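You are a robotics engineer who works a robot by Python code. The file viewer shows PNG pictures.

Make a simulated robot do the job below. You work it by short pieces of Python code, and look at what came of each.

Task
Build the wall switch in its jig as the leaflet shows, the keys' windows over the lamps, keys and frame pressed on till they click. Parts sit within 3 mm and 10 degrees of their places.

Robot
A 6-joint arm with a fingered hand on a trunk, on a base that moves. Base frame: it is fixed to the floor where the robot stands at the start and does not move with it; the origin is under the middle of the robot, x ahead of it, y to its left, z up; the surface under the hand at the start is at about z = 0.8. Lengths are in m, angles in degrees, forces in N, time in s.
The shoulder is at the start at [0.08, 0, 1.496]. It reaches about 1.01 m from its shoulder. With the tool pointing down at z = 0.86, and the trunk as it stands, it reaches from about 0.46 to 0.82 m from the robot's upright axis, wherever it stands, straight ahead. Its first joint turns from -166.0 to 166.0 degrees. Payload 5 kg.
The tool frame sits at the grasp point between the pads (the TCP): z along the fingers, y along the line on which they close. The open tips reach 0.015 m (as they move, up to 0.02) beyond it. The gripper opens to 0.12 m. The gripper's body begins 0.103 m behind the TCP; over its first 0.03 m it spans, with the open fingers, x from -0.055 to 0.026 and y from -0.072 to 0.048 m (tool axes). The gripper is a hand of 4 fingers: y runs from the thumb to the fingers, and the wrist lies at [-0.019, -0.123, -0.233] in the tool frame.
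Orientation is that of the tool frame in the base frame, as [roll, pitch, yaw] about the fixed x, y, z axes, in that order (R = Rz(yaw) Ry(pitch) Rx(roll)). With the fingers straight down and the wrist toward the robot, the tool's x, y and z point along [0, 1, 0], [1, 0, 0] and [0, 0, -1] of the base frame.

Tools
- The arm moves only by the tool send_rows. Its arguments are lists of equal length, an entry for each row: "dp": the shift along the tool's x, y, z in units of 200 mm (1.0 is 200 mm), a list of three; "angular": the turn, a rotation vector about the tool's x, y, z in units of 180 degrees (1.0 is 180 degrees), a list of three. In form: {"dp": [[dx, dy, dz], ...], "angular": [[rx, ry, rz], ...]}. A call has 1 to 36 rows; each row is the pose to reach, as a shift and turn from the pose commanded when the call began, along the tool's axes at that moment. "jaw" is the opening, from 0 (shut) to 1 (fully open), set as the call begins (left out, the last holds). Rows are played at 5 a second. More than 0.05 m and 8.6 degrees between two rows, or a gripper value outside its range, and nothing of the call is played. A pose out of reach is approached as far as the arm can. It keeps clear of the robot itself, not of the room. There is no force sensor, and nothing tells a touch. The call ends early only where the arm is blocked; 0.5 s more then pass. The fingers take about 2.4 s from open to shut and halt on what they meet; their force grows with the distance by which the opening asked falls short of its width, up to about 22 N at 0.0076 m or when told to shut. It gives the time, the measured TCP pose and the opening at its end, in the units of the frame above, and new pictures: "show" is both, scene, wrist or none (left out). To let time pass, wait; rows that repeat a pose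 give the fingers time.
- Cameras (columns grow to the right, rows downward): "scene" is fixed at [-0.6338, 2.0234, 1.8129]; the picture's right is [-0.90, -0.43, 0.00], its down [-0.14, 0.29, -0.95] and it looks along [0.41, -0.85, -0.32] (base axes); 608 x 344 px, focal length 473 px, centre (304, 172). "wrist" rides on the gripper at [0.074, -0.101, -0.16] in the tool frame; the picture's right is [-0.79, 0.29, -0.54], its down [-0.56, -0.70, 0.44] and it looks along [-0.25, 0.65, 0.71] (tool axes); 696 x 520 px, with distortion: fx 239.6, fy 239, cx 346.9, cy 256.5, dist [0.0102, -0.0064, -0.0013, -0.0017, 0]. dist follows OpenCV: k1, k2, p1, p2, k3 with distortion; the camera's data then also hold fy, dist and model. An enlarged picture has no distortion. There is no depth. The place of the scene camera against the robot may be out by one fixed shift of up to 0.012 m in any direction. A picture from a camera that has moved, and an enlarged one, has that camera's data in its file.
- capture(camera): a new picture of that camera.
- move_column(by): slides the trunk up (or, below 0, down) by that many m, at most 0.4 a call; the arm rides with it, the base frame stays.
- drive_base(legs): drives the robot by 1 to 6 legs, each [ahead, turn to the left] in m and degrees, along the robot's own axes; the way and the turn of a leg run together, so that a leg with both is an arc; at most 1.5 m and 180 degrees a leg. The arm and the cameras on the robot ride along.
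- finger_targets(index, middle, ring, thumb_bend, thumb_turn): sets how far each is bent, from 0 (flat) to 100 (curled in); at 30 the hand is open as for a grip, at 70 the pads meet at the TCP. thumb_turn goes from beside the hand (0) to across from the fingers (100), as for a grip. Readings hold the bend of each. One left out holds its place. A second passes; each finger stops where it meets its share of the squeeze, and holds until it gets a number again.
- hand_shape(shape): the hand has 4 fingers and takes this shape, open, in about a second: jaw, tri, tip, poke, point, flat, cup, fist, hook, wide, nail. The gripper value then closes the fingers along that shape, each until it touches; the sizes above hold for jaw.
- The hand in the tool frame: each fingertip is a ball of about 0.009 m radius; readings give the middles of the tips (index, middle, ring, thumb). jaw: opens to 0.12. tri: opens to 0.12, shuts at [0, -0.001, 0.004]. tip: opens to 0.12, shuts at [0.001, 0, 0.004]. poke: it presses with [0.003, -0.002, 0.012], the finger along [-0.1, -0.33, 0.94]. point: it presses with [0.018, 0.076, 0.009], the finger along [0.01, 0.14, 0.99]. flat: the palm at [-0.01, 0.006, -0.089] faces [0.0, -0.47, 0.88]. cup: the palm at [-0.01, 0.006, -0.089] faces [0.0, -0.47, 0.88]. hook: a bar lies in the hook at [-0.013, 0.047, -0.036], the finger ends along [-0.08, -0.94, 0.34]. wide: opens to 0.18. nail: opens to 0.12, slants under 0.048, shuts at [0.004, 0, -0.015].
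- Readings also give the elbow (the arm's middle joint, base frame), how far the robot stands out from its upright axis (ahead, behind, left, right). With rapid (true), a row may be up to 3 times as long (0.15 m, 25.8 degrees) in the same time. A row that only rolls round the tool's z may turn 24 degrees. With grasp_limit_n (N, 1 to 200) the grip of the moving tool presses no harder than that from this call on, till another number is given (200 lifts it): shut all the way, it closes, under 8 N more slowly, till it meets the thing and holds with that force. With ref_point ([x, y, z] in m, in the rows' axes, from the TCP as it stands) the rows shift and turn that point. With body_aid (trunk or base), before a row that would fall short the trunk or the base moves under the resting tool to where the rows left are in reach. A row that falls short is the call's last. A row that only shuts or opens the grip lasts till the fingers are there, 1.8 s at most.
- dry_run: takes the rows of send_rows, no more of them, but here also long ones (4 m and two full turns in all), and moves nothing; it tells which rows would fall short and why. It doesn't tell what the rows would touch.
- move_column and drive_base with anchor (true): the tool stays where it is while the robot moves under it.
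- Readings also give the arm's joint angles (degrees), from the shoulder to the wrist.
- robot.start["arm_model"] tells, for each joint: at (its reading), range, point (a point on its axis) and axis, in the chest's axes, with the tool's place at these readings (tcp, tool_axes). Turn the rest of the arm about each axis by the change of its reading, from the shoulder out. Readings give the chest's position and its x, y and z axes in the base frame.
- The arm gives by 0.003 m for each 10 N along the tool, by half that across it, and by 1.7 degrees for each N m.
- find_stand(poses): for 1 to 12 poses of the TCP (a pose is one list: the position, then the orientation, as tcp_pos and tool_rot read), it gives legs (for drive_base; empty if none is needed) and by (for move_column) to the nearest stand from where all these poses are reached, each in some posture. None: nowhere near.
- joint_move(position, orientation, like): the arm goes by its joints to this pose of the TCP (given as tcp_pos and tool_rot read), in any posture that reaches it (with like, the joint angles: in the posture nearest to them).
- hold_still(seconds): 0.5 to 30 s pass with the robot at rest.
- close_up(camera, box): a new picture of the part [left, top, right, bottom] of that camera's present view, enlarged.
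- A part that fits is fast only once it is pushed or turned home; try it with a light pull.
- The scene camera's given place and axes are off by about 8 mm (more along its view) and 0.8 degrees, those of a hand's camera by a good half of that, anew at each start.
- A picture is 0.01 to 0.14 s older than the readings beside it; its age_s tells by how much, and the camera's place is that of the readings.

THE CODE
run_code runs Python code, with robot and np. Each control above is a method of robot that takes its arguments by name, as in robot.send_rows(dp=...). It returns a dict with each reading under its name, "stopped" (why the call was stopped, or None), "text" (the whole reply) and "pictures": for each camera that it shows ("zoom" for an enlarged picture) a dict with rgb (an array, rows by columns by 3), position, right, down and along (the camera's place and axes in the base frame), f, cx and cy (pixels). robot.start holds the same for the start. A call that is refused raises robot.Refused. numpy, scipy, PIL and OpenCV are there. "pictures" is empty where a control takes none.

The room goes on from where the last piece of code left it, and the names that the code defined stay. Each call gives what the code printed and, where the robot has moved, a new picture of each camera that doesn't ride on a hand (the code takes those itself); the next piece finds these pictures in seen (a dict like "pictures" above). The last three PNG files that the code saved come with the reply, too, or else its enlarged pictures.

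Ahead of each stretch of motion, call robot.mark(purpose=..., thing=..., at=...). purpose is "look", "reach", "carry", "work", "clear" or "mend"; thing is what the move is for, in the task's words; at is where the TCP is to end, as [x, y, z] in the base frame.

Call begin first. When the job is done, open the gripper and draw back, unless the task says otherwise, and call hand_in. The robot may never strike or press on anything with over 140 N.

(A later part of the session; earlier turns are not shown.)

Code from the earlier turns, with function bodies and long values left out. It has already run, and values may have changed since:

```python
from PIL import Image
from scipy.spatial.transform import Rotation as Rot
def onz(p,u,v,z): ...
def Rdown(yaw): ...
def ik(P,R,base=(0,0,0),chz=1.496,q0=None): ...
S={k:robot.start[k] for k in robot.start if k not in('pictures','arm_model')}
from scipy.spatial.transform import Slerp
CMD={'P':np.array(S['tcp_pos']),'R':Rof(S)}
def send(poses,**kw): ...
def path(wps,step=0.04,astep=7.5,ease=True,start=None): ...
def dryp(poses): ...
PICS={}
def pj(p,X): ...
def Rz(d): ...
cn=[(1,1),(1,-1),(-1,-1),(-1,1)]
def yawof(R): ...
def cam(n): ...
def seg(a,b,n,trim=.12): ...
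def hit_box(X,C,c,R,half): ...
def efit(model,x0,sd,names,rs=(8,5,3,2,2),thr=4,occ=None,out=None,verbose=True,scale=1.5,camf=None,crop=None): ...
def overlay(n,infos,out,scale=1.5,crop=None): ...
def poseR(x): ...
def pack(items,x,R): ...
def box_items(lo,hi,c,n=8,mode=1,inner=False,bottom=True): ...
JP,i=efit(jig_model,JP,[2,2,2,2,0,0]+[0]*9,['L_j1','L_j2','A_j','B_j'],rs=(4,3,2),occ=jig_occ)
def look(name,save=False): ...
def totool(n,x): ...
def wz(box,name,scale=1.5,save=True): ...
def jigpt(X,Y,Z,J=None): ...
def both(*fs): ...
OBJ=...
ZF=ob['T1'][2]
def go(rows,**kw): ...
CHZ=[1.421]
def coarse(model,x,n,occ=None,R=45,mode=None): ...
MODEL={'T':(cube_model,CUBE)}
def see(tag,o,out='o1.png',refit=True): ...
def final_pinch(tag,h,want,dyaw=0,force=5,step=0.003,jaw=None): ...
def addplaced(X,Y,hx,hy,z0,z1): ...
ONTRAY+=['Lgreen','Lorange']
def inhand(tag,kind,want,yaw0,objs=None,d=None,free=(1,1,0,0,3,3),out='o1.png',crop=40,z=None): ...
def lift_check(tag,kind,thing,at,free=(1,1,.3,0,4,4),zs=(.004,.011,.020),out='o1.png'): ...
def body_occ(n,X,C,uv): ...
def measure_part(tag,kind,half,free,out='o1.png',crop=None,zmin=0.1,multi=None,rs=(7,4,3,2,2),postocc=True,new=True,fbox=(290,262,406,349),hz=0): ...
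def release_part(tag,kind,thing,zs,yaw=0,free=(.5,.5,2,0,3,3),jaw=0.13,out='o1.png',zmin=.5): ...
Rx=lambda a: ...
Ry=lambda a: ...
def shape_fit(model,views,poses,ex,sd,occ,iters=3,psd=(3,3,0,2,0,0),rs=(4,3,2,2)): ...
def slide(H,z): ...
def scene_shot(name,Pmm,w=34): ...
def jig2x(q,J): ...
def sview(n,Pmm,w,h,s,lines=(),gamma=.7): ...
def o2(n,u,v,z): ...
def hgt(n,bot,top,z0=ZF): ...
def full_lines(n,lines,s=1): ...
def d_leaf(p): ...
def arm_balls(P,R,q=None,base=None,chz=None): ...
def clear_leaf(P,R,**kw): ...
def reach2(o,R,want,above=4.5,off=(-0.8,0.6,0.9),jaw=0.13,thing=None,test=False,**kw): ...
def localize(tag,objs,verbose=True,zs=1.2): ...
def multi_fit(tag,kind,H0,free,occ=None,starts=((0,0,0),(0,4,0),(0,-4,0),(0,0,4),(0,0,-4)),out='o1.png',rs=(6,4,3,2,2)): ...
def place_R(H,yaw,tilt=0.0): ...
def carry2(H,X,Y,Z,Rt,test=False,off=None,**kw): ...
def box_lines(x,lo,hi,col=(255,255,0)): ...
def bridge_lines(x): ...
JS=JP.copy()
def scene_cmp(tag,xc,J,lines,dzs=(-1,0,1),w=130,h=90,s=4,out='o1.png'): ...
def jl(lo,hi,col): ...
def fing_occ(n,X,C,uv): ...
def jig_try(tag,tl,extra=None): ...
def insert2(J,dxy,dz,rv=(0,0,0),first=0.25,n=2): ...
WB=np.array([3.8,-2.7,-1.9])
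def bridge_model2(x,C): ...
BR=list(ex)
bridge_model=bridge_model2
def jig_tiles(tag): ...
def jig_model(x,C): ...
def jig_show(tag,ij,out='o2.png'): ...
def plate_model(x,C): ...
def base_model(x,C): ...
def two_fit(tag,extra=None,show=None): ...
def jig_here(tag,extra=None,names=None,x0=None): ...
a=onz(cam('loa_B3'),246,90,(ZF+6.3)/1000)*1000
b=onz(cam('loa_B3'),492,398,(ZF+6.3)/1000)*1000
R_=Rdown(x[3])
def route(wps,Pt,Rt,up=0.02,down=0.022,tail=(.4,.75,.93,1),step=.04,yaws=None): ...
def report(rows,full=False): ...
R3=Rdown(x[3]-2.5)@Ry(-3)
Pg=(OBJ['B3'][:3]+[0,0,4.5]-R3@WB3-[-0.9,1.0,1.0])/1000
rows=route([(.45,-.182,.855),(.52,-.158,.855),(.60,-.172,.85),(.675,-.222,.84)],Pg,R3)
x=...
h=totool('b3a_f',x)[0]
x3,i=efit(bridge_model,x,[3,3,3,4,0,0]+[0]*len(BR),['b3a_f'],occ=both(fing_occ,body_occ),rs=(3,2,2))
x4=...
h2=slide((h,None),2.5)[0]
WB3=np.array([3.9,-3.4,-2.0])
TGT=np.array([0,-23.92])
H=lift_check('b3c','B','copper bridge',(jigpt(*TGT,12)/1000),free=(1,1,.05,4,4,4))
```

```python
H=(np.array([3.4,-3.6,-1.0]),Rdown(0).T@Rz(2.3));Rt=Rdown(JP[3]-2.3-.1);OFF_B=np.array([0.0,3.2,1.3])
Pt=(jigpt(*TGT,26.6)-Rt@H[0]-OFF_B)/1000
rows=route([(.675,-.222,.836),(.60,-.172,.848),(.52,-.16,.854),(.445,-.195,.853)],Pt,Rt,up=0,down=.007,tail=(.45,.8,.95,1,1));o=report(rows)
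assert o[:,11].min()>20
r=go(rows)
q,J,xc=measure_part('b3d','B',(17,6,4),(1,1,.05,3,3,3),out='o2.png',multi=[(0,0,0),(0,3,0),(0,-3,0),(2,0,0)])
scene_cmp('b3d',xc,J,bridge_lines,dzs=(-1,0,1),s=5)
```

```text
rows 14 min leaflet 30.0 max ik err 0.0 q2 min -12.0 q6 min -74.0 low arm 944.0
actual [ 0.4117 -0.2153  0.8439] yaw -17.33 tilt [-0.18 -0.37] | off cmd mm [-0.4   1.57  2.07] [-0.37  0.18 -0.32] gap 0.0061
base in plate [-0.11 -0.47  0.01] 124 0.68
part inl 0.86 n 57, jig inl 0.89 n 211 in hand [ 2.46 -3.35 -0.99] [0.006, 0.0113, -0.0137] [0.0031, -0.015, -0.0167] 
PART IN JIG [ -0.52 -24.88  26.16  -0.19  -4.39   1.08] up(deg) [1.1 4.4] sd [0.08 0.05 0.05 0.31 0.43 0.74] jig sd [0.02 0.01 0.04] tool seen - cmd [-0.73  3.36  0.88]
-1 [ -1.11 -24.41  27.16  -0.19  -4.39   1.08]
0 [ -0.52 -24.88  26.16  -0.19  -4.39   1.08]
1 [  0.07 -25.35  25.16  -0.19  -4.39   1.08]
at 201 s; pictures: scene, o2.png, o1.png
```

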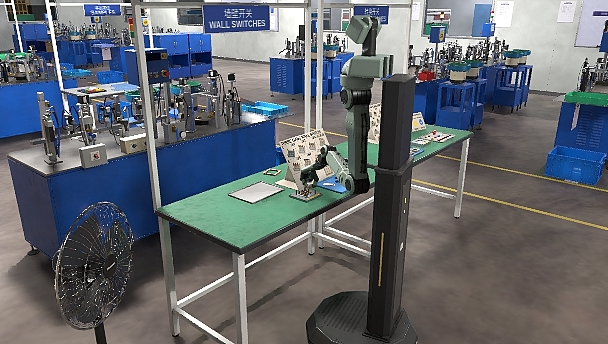

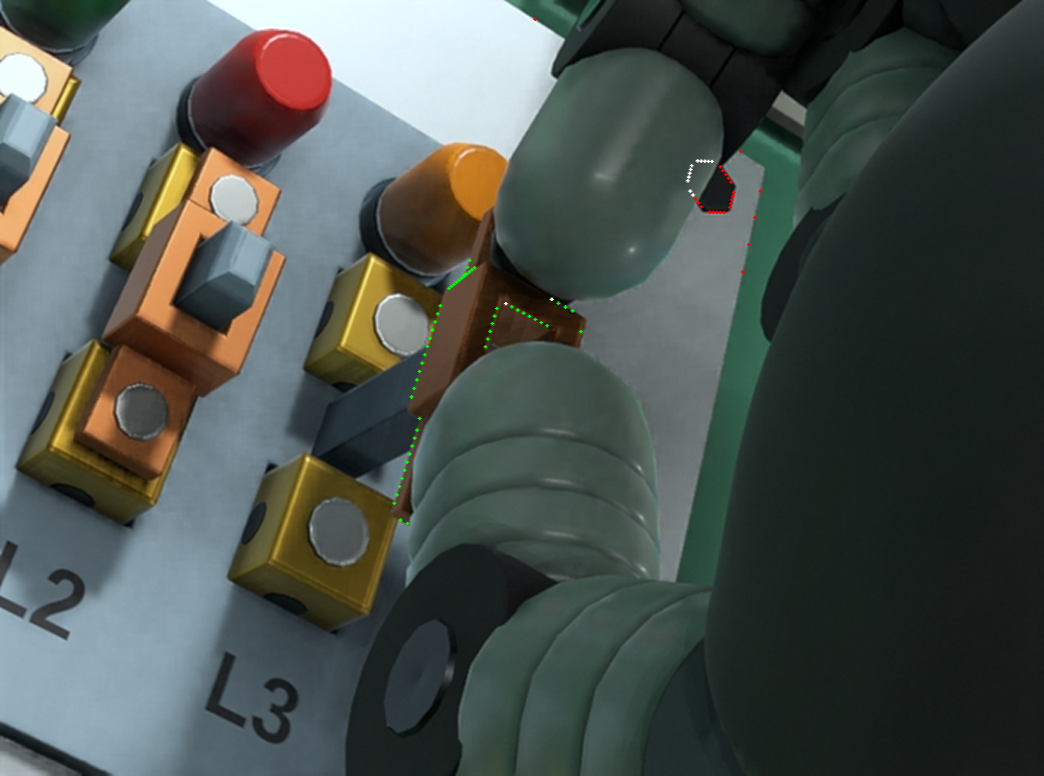

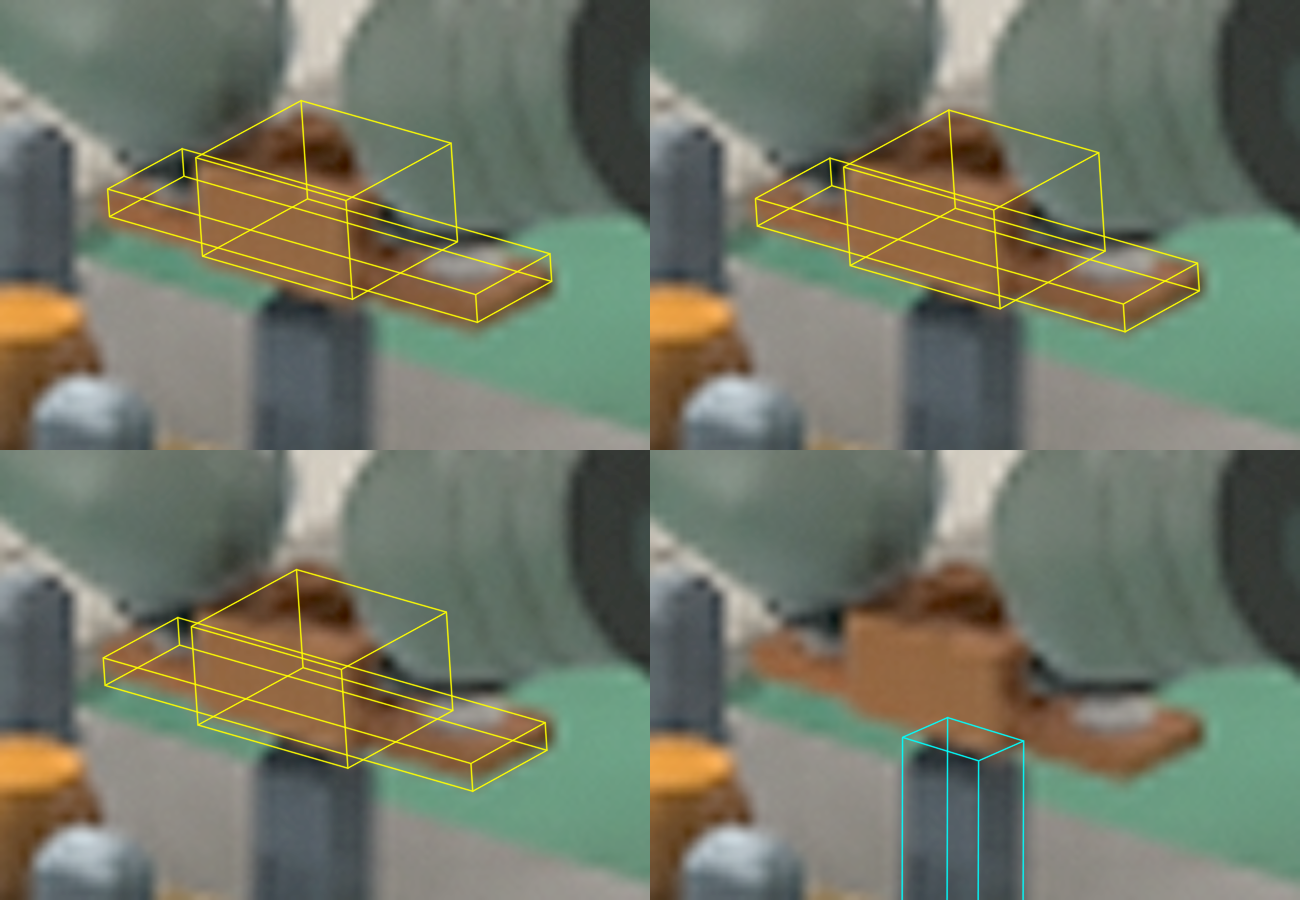

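```python
H=totool('b3d_f',xc)
def insert3(J,dxy,zs,rv=(0,0,0)):
    rows=[]
    for k,z in enumerate(zs):
        f=min(1,(k+1)/1.5);R=Rot.from_rotvec(poseR(J)@np.radians(rv)*f).as_matrix()@CMD['R']
        rows.append((CMD['P']+(CMD['R']@H[0]-R@H[0])/1000+poseR(J)@np.array([dxy[0]*f,dxy[1]*f,-z])/1000,R))
    return send(rows)
r=insert3(J,(0.45,0.9),(.5,1.2,2.6,4.4,6.2),rv=(2,0,0))
q,J,xc=measure_part('b3e','B',(17,6,4),(1,1,.05,3,3,3),out='o2.png',postocc=False)
scene_cmp('b3e',xc,J,bridge_lines,dzs=(-1,0,1),s=4)
```

```text
actual [ 0.4117 -0.2156  0.837 ] yaw -16.95 tilt [0.38 1.35] | off cmd mm [-1.01  0.53  1.43] [-0.58  0.12  0.07] gap 0.0062
base in plate [-0.08 -0.44 -0.06] 90 0.7
part inl 0.81 n 48, jig inl 0.84 n 209 in hand [ 2.81 -3.21 -0.99] [0.006, 0.0113, -0.0137] [0.0037, -0.016, -0.0157] 
PART IN JIG [  0.13 -24.55  20.26   0.6    3.04   1.3 ] up(deg) [ 1.3 -3. ] sd [0.08 0.05 0.05 0.58 0.62 1.29] jig sd [0.02 0.01 0.04] tool seen - cmd [-0.89  2.47  1.2 ]
-1 [ -0.47 -24.12  21.27   0.6    3.04   1.3 ]
0 [  0.13 -24.55  20.26   0.6    3.04   1.3 ]
1 [  0.72 -24.98  19.25   0.6    3.04   1.3 ]
at 202 s; pictures: scene, o2.png, o1.png
```

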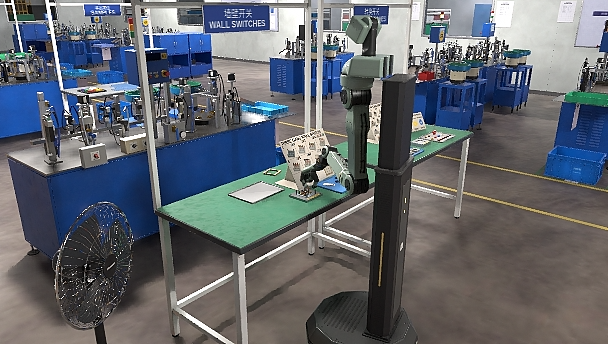

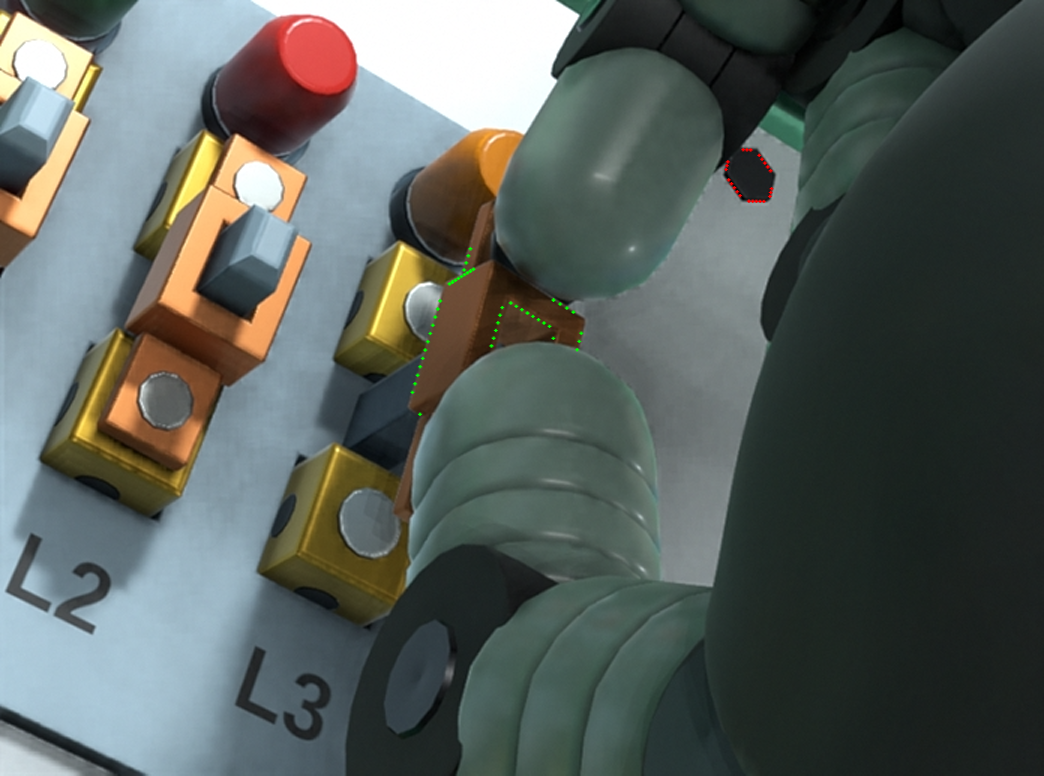

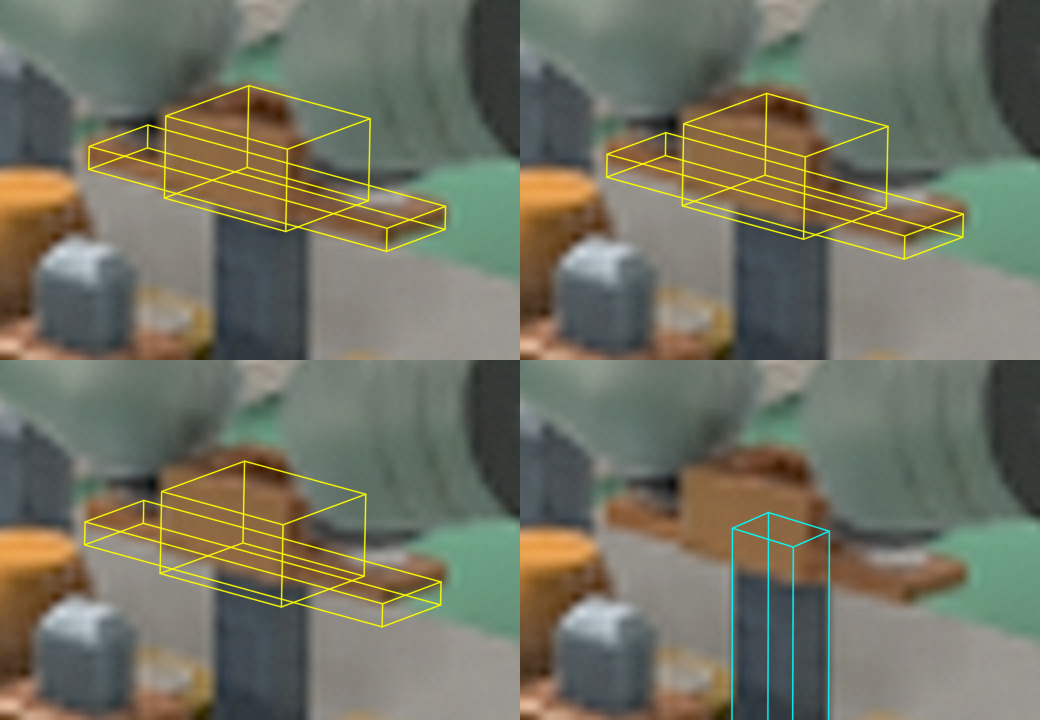

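```python
H=slide(H,-1.5)
r=insert3(J,(0.0,0.7),(.1,.4,1.4,2.4),rv=(-4,0,0))
q,J,xc=measure_part('b3f','B',(17,6,4),(1,1,.05,3,6,3),out='o2.png',postocc=False,multi=[(0,0,0),(0,6,0),(0,12,0)])
scene_cmp('b3f',xc,J,bridge_lines,dzs=(-1,0,1),s=4)
```

```text
actual [ 0.4134 -0.2154  0.8349] yaw -16.99 tilt [-0.53 -2.09] | off cmd mm [0.54 0.11 1.53] [-0.16  0.03  0.02] gap 0.0054
base in plate [ 0.26 -0.23  0.33] 101 0.67
part inl 0.79 n 76, jig inl 0.87 n 214 in hand [ 3.32 -4.37 -1.53] [0.0063, 0.0119, -0.0146] [0.0028, -0.0158, -0.0148] 
PART IN JIG [ -0.52 -23.3   18.65  -0.38  -4.8   -1.09] up(deg) [-1.1  4.8] sd [0.06 0.05 0.05 0.31 0.4  0.68] jig sd [0.02 0.01 0.04] tool seen - cmd [-0.42  2.35  1.46]
-1 [ -1.11 -22.81  19.63  -0.38  -4.8   -1.09]
0 [ -0.52 -23.3   18.65  -0.38  -4.8   -1.09]
1 [  0.08 -23.8   17.67  -0.38  -4.8   -1.09]
at 203 s; pictures: scene, o2.png, o1.png
```

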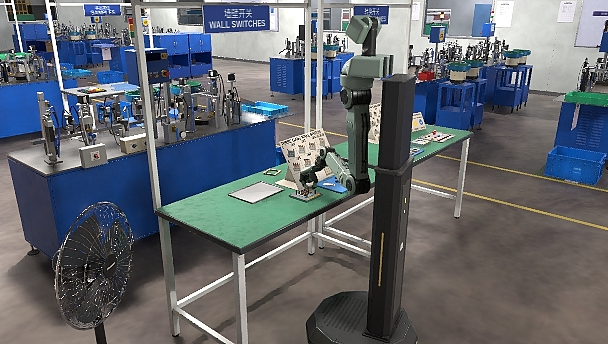

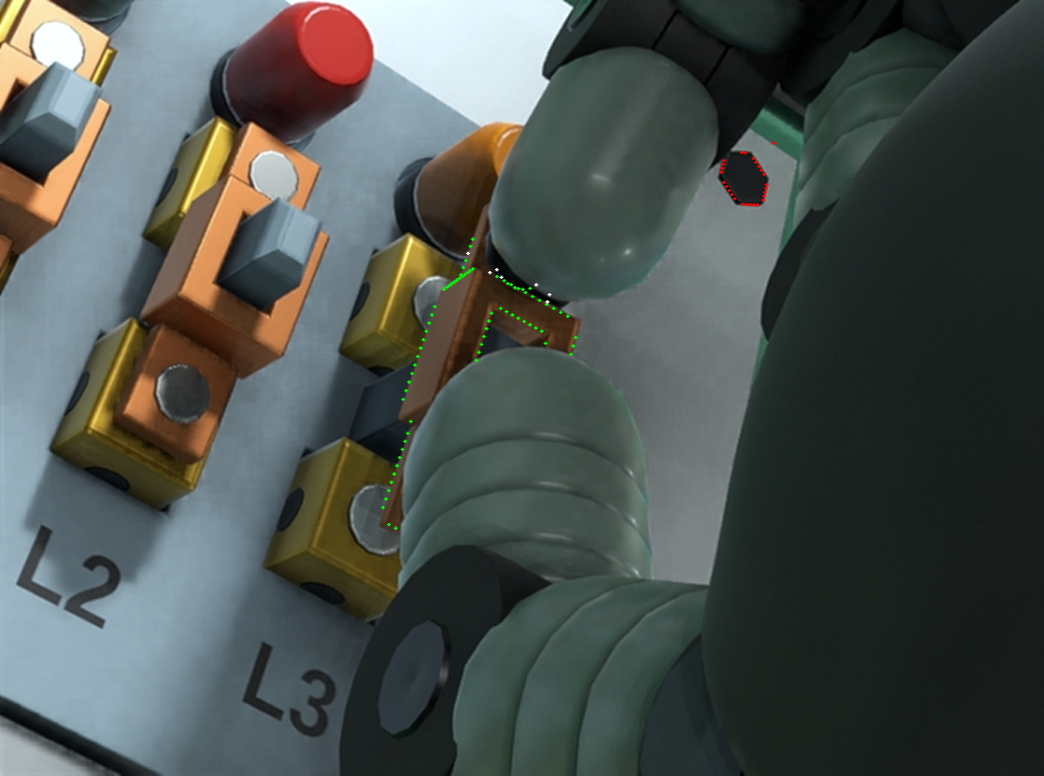

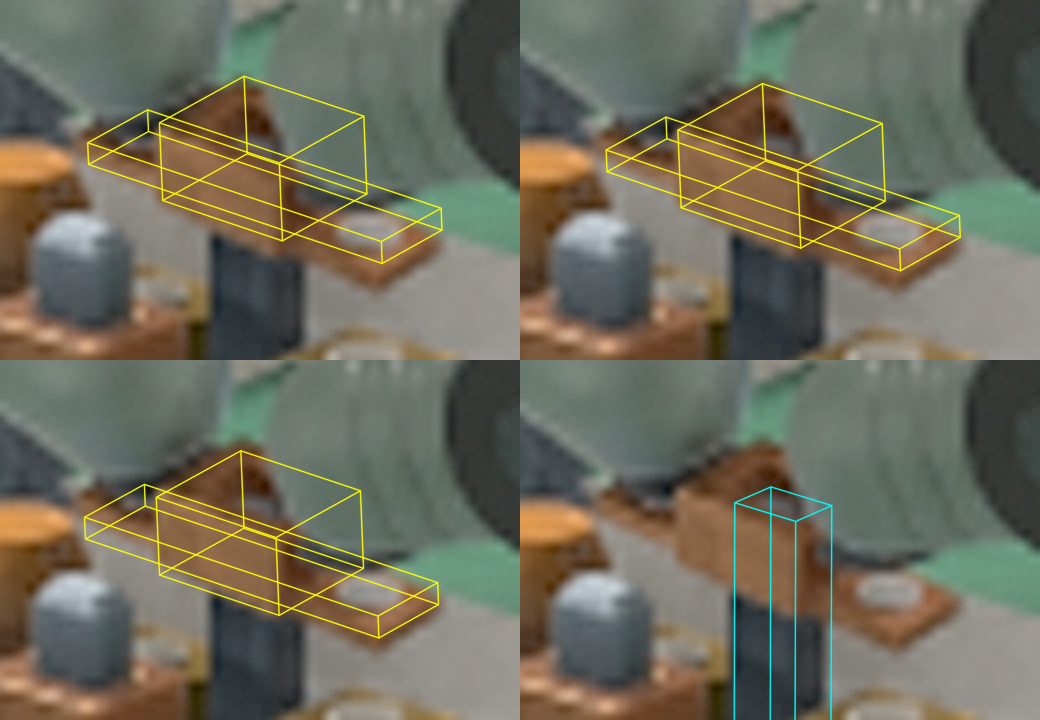

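```python
q=release_part('b3g','B','copper bridge',(7.3,9.5,12,16),free=(.5,.5,2,3,3,3),zmin=6,jaw=0.15)
z=scene_shot('b3g_s',jigpt(0,0,10),w=24);Image.fromarray(sview('b3g_s',jigpt(0,0,12),260,170,4)).save('o2.png')
```

```text
actual [ 0.4135 -0.2153  0.8348] yaw -16.98 tilt [-0.53 -2.08] | off cmd mm [0.56 0.25 1.41] [-0.15  0.03  0.03] gap 0.0181
base in plate [ 0.11 -0.2   0.31] 84 0.62
seated: [ -0.6  -23.26   8.57   3.48   1.98  -0.01] n 120 inl 0.87 jig inl 0.86
at 204 s; pictures: scene, o1.png, o2.png
```

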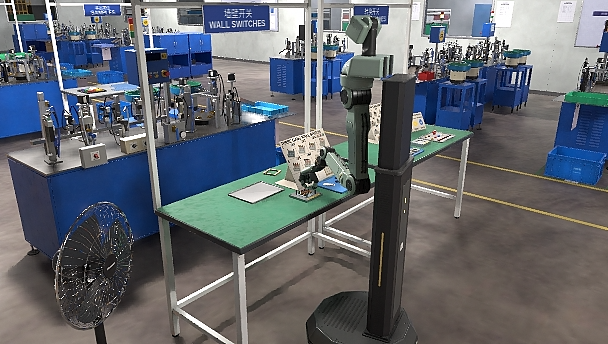

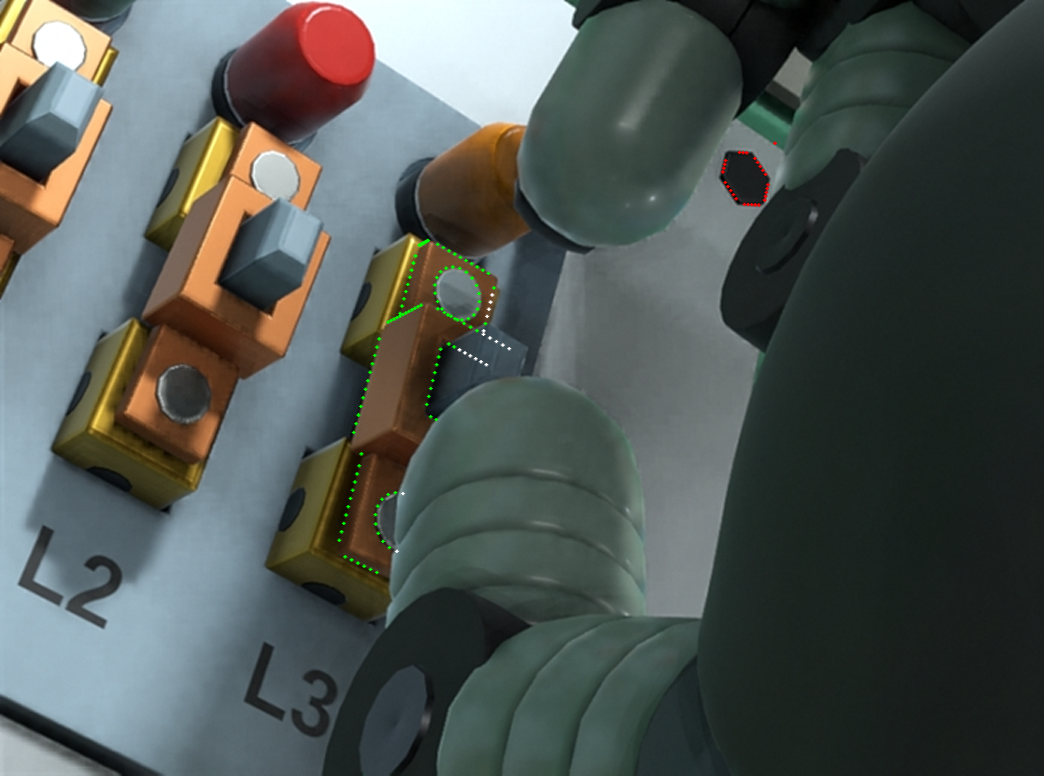

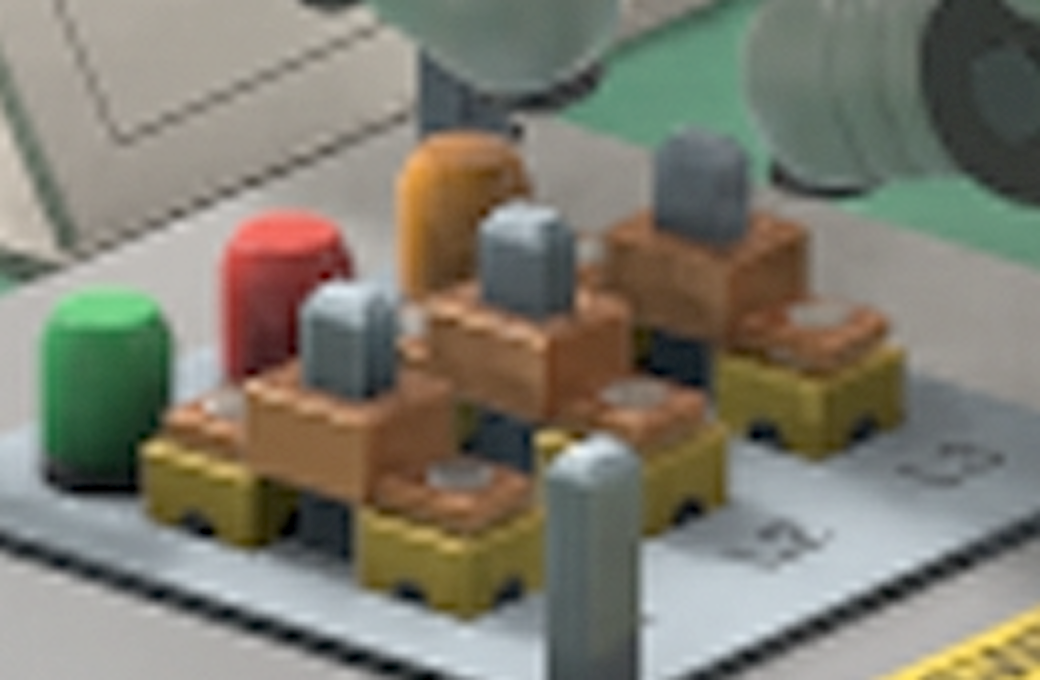

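```python
addplaced(0,-23.92,6.9,5.8,7,15.3);addplaced(0,-23.92,16.8,4.3,7,9.8);BOFF=np.array([0.15,-0.22,0.25]);JS[:3]+=poseR(JS)@[0.3,0.35,0]
def block_model(x,C):   # hx, hy, h, hole hx, hy
    R=poseR(x);c=R.T@(C-x[:3]);bx,by,h,hx,hy=x[6:11]
    it=box_items([-bx,-by,0],[bx,by,h],c,n=14,mode=0,inner=False)
    q=[[sx*hx,sy*hy,h] for sx,sy in cn];it+=[(seg(q[k],q[(k+1)%4],9),0,True) for k in range(4)]
    return pack(it,x,R)
BK=[7.2,8.75,7.4,3.95,3.05];MODEL['C']=(block_model,BK)
OBJ['CA']=np.array([367.3,-518.9,ZF,-5.]);OBJ['CB']=np.array([341,-460.7,ZF,-9.5]);OBJ['CC']=np.array([219.6,-480.8,ZF,-1.5])
look('b3h');c=cam('b3h')
for o in('CA','CB','CC'):
    u=pj(c,OBJ[o][:3]/1000)[0];print(o,u)
wz([440,400,556,487],'b3h_k1',save=False);wz([470,430,586,517],'b3h_k2',save=False);wz([420,330,536,417],'b3h_k3',save=False)
Image.fromarray(np.vstack([np.hstack([PICS['b3h']['rgb'][:517],PICS['b3h_k3']['rgb']]),np.hstack([PICS['b3h_k1']['rgb'],PICS['b3h_k2']['rgb']])])).save('o1.png')
ims=[]
for o in('CA','CB','CC'):
    for yw in(0,90):
        x=np.r_[OBJ[o],0,0,BK]
        if yw: x[9],x[10]=BK[4],BK[3]
        x,i=efit(block_model,coarse(block_model,x,'loh_k1',R=10),[3,3,0,4,0,0,.3,.3,.3,0,0],['loh_k1'],rs=(4,3,2,2),verbose=False,thr=3);print(o,yw,x.round(2),i['n'],round(i['inl'],2))
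```

```text
actual [ 0.4135 -0.2153  0.8348] yaw -16.98 tilt [-0.53 -2.08] | off cmd mm [0.56 0.25 1.41] [-0.15  0.03  0.03] gap 0.0181
CA [508.5176 391.8246]
CB [491.3655 412.1932]
CC [531.8437 549.8563]
CA 0 [ 367.58 -518.55  806.74   -7.35    0.      0.      7.27    8.63    7.7     3.95    3.05] 120 0.99
CA 90 [ 367.58 -518.54  806.74   -7.4     0.      0.      7.28    8.62    7.71    3.05    3.95] 104 0.87
CB 0 [ 341.28 -460.53  806.74   -8.63    0.      0.      7.26    8.68    7.69    3.95    3.05] 120 1.0
CB 90 [ 341.25 -460.6   806.74   -9.14    0.      0.      7.29    8.75    7.59    3.05    3.95] 103 0.86
CC 0 [ 220.   -480.6   806.74    0.91    0.      0.      7.3     8.72    7.67    3.95    3.05] 120 1.0
CC 90 [ 220.01 -480.61  806.74    0.72    0.      0.      7.3     8.73    7.65    3.05    3.95] 120 0.74
at 204 s; pictures: o1.png
```

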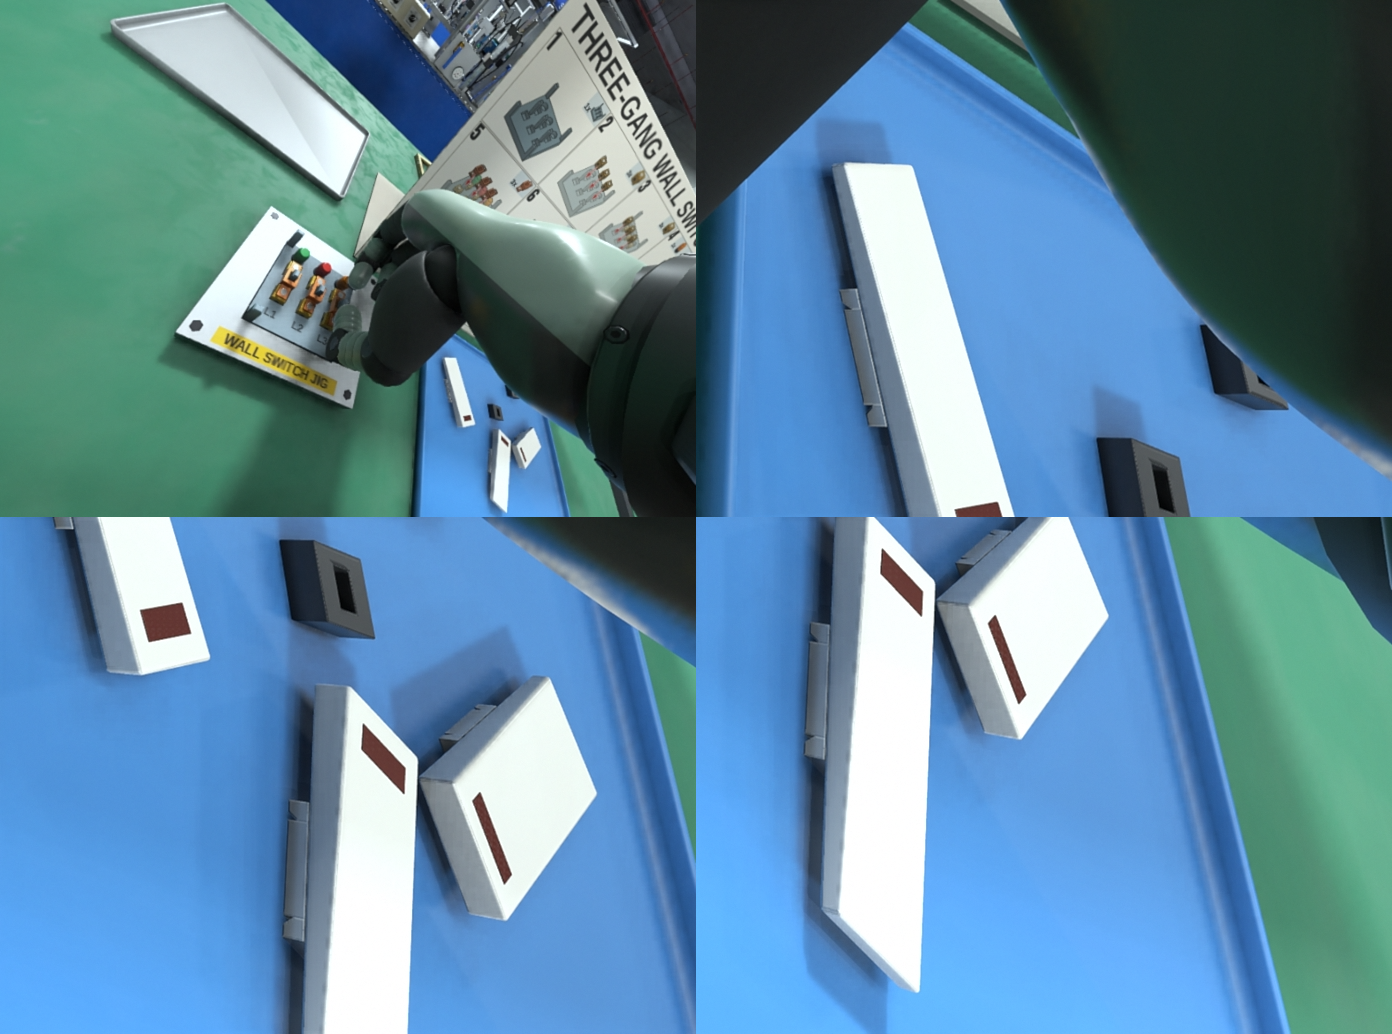

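```python
BK=[7.28,8.68,7.68,3.95,3.05];MODEL['C']=(block_model,BK)
OBJ['CA']=np.array([367.6,-518.5,ZF,-7.4]);OBJ['CB']=np.array([341.3,-460.5,ZF,-8.6]);OBJ['CC']=np.array([220,-480.6,ZF,0.9])
def key_model(x,C):  # a, b, s, t0, t1, socket a, b, window x0, x1, half width
    R=poseR(x);c=R.T@(C-x[:3]);a,b,s,t0,t1,sa,sb,w0,w1,wb=x[6:16];top=lambda X:s+t0+(t1-t0)*(X+a)/(2*a);it=[]
    for (X,T),m,v in box_items([-a,-b,s],[a,b,s+1],np.array([c[0],c[1],max(c[2],s+2)]),n=24,mode=1,inner=False):
        X=X.copy();f=X[:,2]-s;X[:,2]=s+f*(top(X[:,0])-s);T=np.tile((X[-1]-X[0])/np.linalg.norm(X[-1]-X[0]),(len(X),1))
        if abs(T[0,2])>.9: X=X[::6];T=T[::6]
        elif abs(T[0,1])>.9: X=X[::2];T=T[::2]
        it.append(((X,T),0,v))
    q=[[w0,-wb],[w1,-wb],[w1,wb],[w0,wb]];q=[[u,v,top(u)] for u,v in q];it+=[(seg(q[k],q[(k+1)%4],8 if k%2 else 4),0,True) for k in range(4)]
    k0=sum(len(i[0][0]) for i in it);it+=box_items([-sa,-sb,0],[sa,sb,s],c,n=8,mode=0,inner=False)
    X=np.vstack([i[0][0] for i in it]);Xw,Tn,md,vis=pack(it,x,R)
    hid=hit_box(X,c,np.array([0,0,s+t0/2]),np.eye(3),np.array([a,b,t0/2]));hid[:k0]=False;hid[k0:]|=X[k0:,2]>s-.01
    return Xw,Tn,md,vis&~hid
KY=[33.2,11.15,5.,3.2,6.9,11.4,11.,24.,28.5,6.7]
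OBJ['K1']=np.array([361.4,-384.0,ZF,-173.5]);OBJ['K2']=np.array([291,-438,ZF,-31.5]);OBJ['K3']=np.array([307.7,-511.5,ZF,105.8])
views=[];poses=[]
for o,ns in(('K1',('loh_k2','t4g_k2','b3h_k3')),('K2',('loh_k2','b3h_k2')),('K3',('loh_k1','t4g_k1','b3h_k1'))):
    for n in ns:
        PICS[n+o]=dict(PICS[n]);PICS[n+o]['position']=np.array(PICS[n]['position'])+1e-6*len(views);views.append(n+o);poses.append(coarse(key_model,np.r_[OBJ[o],0,0,KY],n,body_occ,R=30)[:6])
ex,poses,i=shape_fit(key_model,views,poses,KY,[.5,.5,1,.7,.7,.5,.5,1,1,1],body_occ,iters=2,rs=(7,4,3,2))
print(np.array(poses)[:,:4].round(1))
ims=[]
for n in ['loh_k2K1','b3h_k3K1','b3h_k1K3','loh_k1K3']:
    overlay(n,[i],'a1.png',2,crop=30);im=Image.open('a1.png');s=700/max(im.size);im=im.resize((int(im.width*s),int(im.height*s)),Image.LANCZOS);cv_=Image.new('RGB',(700,700));cv_.paste(im);ims.append(np.array(cv_))
Image.fromarray(np.vstack([np.hstack(ims[:2]),np.hstack(ims[2:])])).save('o1.png')
```

```text
[33.48 11.19  4.19  3.69  7.34 11.5  11.4  24.38 29.25  6.95] inl 0.95 938 [0.02 0.02 0.05 0.04 0.03 0.03 0.05 0.03 0.04 0.03]
[33.49 11.2   4.12  3.7   7.35 11.5  11.43 24.39 29.27  6.96] inl 0.95 938 [0.02 0.02 0.05 0.04 0.03 0.03 0.05 0.03 0.04 0.03]
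[[ 360.9 -384.8  806.7 -173.6]
 [ 360.2 -384.6  806.7 -173.5]
 [ 360.5 -386.5  806.7 -173.5]
 [ 290.4 -438.8  806.7  -31. ]
 [ 290.  -440.8  806.7  -31. ]
 [ 306.9 -513.3  806.7  105.5]
 [ 306.4 -513.2  806.7  105.6]
 [ 306.9 -515.4  806.7  105.5]]
at 204 s; pictures: a1.png, o1.png
```

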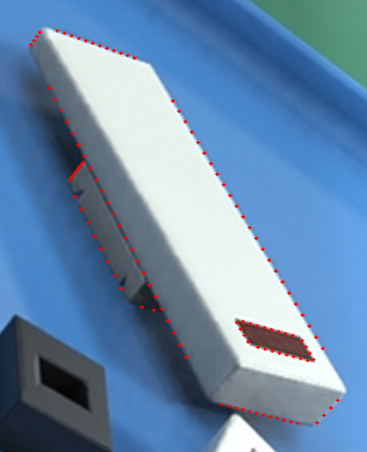

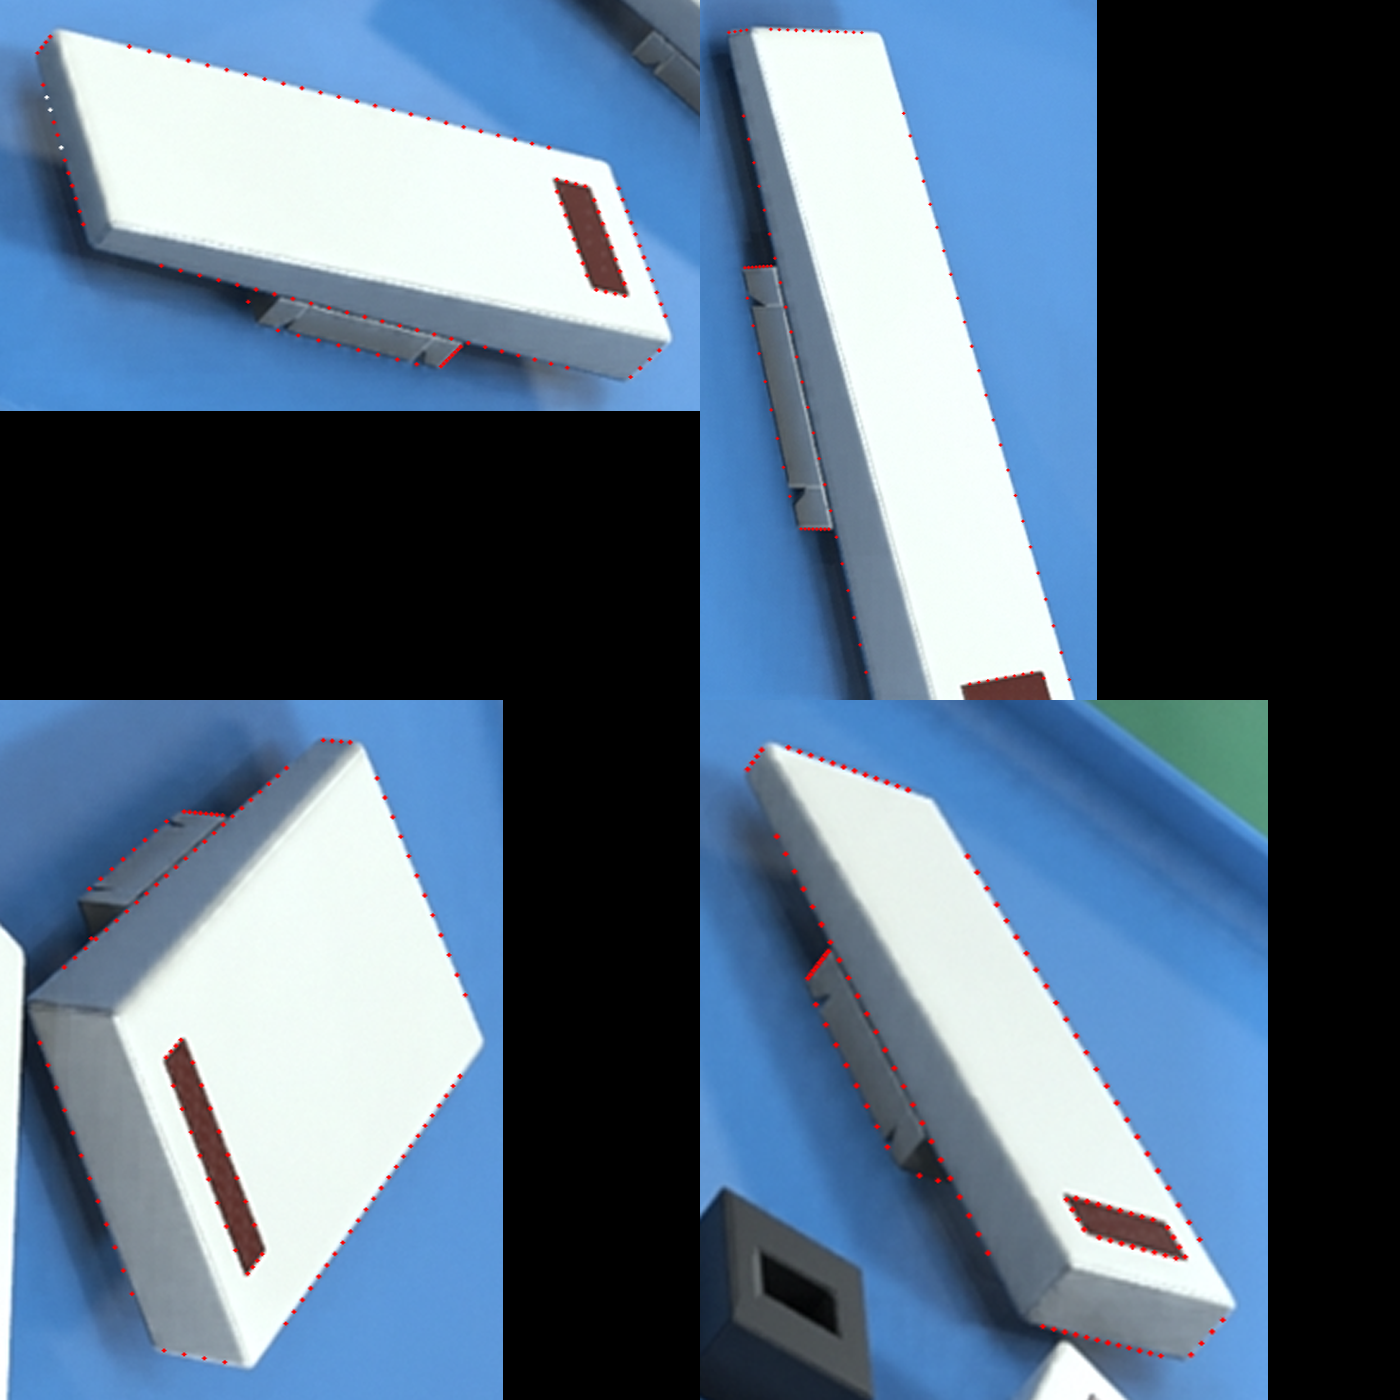

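```python
KY=list(ex);MODEL['K']=(key_model,KY)
OBJ['K1']=np.array([360.6,-385.3,ZF,-173.5]);OBJ['K2']=np.array([290.2,-439.5,ZF,-31.]);OBJ['K3']=np.array([306.7,-514,ZF,105.5])
def yaw_map(P,chz,base=(0,0,0),step=10):
    out={};b0=np.degrees(np.arctan2(P[1]-base[1],P[0]-base[0]))
    y0=int(round(b0/step))*step
    for sg in(1,-1):
        q=np.array([-(b0-base[2]),0,0,105,0,-75,0.])
        for y in range(y0,y0+sg*190,sg*step):
            c=clear_leaf(np.array(P),Rdown(y),q=q,base=base,chz=chz);q=c[2]
            out[y]='x' if c[3]>.5 else 'b' if q[1]<-15 else 'L' if c[0]<12 else 'e' if c[4]<850 else '.'
    return out
print('yaw    '+''.join(str(abs(y)//100) if y%50==0 else ' ' for y in range(-250,160,10)),' (-250..150)')
for chz in(1.30,1.421,1.52):
    print('chz',chz)
    for nm,P in(('L1',jigpt(0,24,32)/1000),('L3',jigpt(0,-24,32)/1000),*[(o,OBJ[o][:3]/1000+[0,0,.015]) for o in('K1','K2','K3','CA','CB','CC')]):
        m=yaw_map(P,chz);print('%-7s'%nm+''.join(m.get(y,' ') for y in range(-250,160,10)))
```

```text
yaw    2    2    1    1    0    0    0    1    1  (-250..150)
chz 1.3
L1          xxxxxxxxxxxxeeeeeeeeeeeexxxxxxxxxxxx
L3         xxxxxxxxxxxxeeeeeeeeeeeexxxxxxxxxxxxx
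K1       xxxxxxxxxxeeeeeeeeeeeeeee.xxxxxxxxxxx  
K2      xxxxxxxxxxeeeeeeeeeeeeee..xxxxxxxxxxx   
K3      xxxxxxxxx.....eeeeee........xxxxxxxxx   
CA       xxxxxxxxLLL..................xxxxxxxx  
CB       xxxxxxxxx...eeeeeeeee......xxxxxxxxxx  
CC     xxxxxxxxxx.eeeeeeeeeeeee...xxxxxxxxxx    
chz 1.421
L1          xxxxxxxxx......bbbb........xxxxxxxxx
L3         xxxxxxxxx...................xxxxxxxxx
K1       xxxxxxx.......................xxxxxxx  
K2      xxxxxxx........................xxxxxx   
K3      xxx............................xxxxxx   
CA       xxxxxLLLLLL.................xxxxxxxxx  
CB       x.xx...............................xx  
CC     xxxxxxx.........................xxxxx    
chz 1.52
L1          xxxxxx.........bbbb............xxxxx
L3         xxxxxx..........bb..............xxxxx
K1       xx...............................xxxx  
K2      xxx............................xxxxxx   
K3      xxxxxxx....................xxxxxxxxxx   
CA       xxxxxxxxLLL..............xxxxxxxxxxxx  
CB       xxxxx.......................xxxxxxxxx  
CC     xxxx..........................xxxxxxx
at 204 s; pictures: none, as the robot has not moved
```

```python
for z in(28,16):
    for ro in(0,3):
        P=jigpt(4,20,z)/1000-OFF_B/1000;R=Rdown(-17)@Rx(ro)
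        print(z,ro,ik(P,R,chz=CHZ[0],q0=S['joint angles'])[0].round(1),dryp(path([(P,R)]))[:150])
for o in('CA','CB','CC'):
    for yw in(OBJ[o][3]-2,OBJ[o][3]-92):
        print(o,round(yw),[clear_leaf(OBJ[o][:3]/1000+[0,0,z],Rdown(yw)) for z in(0,.04)])
print(dryp([(CMD['P'],CMD['R'])]));print({k:v for k,v in S.items() if k not in('pictures','text')})
```

```text
28 0 [ 34.8 -14.9   0.  121.4  11.2 -71.2 -18. ] every row is in reach
fingertips at the last pose, as now bent (base frame): [[0.443, -0.17, 0.859], [0.416, -0.18, 0.901], [0.407, -0.199, 0.911], [0
28 3 [ 34.  -13.    0.  120.9   9.7 -75.3 -16.7] every row is in reach
fingertips at the last pose, as now bent (base frame): [[0.443, -0.171, 0.858], [0.418, -0.181, 0.901], [0.41, -0.2, 0.911], [0.
16 0 [ 34.8 -15.2   0.  119.6  11.3 -69.1 -18.4] every row is in reach
fingertips at the last pose, as now bent (base frame): [[0.443, -0.171, 0.847], [0.416, -0.18, 0.889], [0.407, -0.199, 0.899], [
16 3 [ 34.  -13.3   0.  119.1   9.8 -73.2 -17.1] every row is in reach
fingertips at the last pose, as now bent (base frame): [[0.443, -0.171, 0.846], [0.418, -0.181, 0.889], [0.41, -0.2, 0.899], [0.
CA -9 [(6.0, 1, array([ 72.,  24.,   0.,  68.,  34., -76., -67.]), np.float64(0.0), 991), (26.0, 1, array([ 72.,  24.,   0.,  75.,  33., -82., -63.]), np.float64(0.0), 997)]
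CA -99 [(33.0, 0, array([ 54.,  16.,   0.,  81., -27., -71.,  49.]), np.float64(0.0), 971), (53.0, 0, array([ 54.,  16.,   0.,  87., -26., -77.,  46.]), np.float64(0.0), 972)]
CB -11 [(41.0, 1, array([ 73.,  14.,   0.,  83.,  33., -80., -63.]), np.float64(0.0), 967), (61.0, 1, array([ 73.,  14.,   0.,  90.,  32., -86., -60.]), np.float64(0.0), 968)]
CB -101 [(67.0, 19, array([ 52.,   7.,   0.,  93., -28., -75.,  50.]), np.float64(0.0), 953), (88.0, 19, array([ 52.,   7.,   0.,  99., -27., -81.,  47.]), np.float64(0.0), 954)]
CC -1 [(144.0, 1, array([ 88.,  17.,   0.,  79.,  37., -93., -84.]), np.float64(0.0), 975), (160.0, 1, array([ 88.,  17.,   0.,  85.,  37., -98., -80.]), np.float64(0.0), 976)]
CC -91 [(174.0, 1, array([ 71.,  -0.,   0., 101., -13., -66.,  22.]), np.float64(0.0), 946), (186.0, 0, array([ 71.,   0.,   0., 107., -13., -73.,  20.]), np.float64(0.0), 946)]
every row is in reach
fingertips at the last pose, as now bent (base frame): [[0.431, -0.214, 0.848], [0.404, -0.222, 0.89], [0.396, -0.241, 0.901], [0.395, -0.205, 0.851]]
{'stopped': None, 't': 204.4, 'tcp_pos': [0.4124, -0.2147, 0.8339], 'tool_rot': [179.8, 2.1, 72.9], 'finger_gap': 0.0181, 'shape': 'nail', 'bend': [72.0, 93.0, 95.0, 48.0, 100.0], 'fingertips': [[0.0051, 0.0173, -0.0145], [-0.0117, -0.0053, -0.0562], [-0.0318, -0.0075, -0.0661], [0.0034, -0.0188, -0.0176]], 'joint angles': [41.9, -13.2, 0.0, 118.3, 13.9, -70.5, -26.1], 'elbow': [0.0379, 0.0358, 1.0171], 'trunk travel left (down, up)': [-0.7, 0.14], 'robot x, y, heading': [0.0032, 0.0011, -0.1], 'stands out': [0.484, 0.296, 0.338, 0.338], 'chest position': [-0.0003, -0.0006, 1.4206], 'chest axes': [[1.0, 0.0, 0.0], [0.0, 1.0, 0.0], [0.0, 0.0, 1.0]], "joints allow a turn about the tool's z of": [110.0, -80.0]}
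at 204 s; pictures: scene
```

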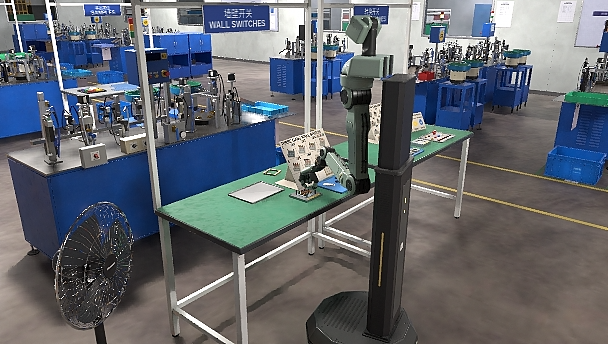

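```python
a=o2('loh_k1',1152,560,ZF+6.3);b=o2('loh_k1',1222,1000,ZF+6.3);R_=Rdown(OBJ['CC'][3]-92);print('rim from CC, tool axes',(R_.T@(a-OBJ['CC'][:3])).round(1),(R_.T@(b-OBJ['CC'][:3])).round(1))
ONTRAY[:]=['CA','CB','CC','K1','K2','K3'];WC=np.array([3.8,-3.2,-2.0])
def reach3(o,R,want,wps,above=5,off=(-0.8,0.6,0.9),jaw=0.17,thing=None,test=False,**kw):
    Pg=(np.array(OBJ[o][:3])+[0,0,above]-R@np.array(want))/1000
    rows=route(wps,Pg-np.array(off)/1000,R,**kw);o_=report(rows,test)
    if test: print(dryp(rows)[:200]);return
    assert o_[:,11].min()>12
    robot.mark(purpose='reach',thing=thing,at=(Pg-[0,0,above/1000]).tolist())
    return go(rows,jaw=jaw)
r=reach3('CB',Rdown(OBJ['CB'][3]-92.5),WC,[(.40,-.25,.853),(.365,-.36,.848),(.345,-.435,.838)],up=.014,down=.018,thing='black block')
h=see('cba','CB')
```

```text
rim from CC, tool axes [-37.7  72.7  -6.3] [-10.  -40.1  -6.3]
rows 18 min leaflet 50.0 max ik err 0.0 q2 min -13.0 q6 min -78.0 low arm 944.0
actual [ 0.3368 -0.4626  0.8113] yaw -101.19 tilt [ 0.07 -0.  ] | off cmd mm [-0.95  0.94  2.45] [-0.   -0.07 -0.09] gap 0.0192
localize [('CA', [-0.07, -2.59]), ('K1', [-0.09, -1.24])] d [-0.41  1.23 -1.21] sd [0.25 0.2  0.44] seen-cmd [-1.35  2.17  1.24]
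CB n 88 inl 0.80 moved [ 0.07 -0.15  0.    0.51]
part in tool [ 4.74 -1.64  3.35] yaw diff 93.1 fing [0.0048, 0.019, -0.014] [0.0035, -0.0196, -0.0173]
at 208 s; pictures: scene, o1.png
```

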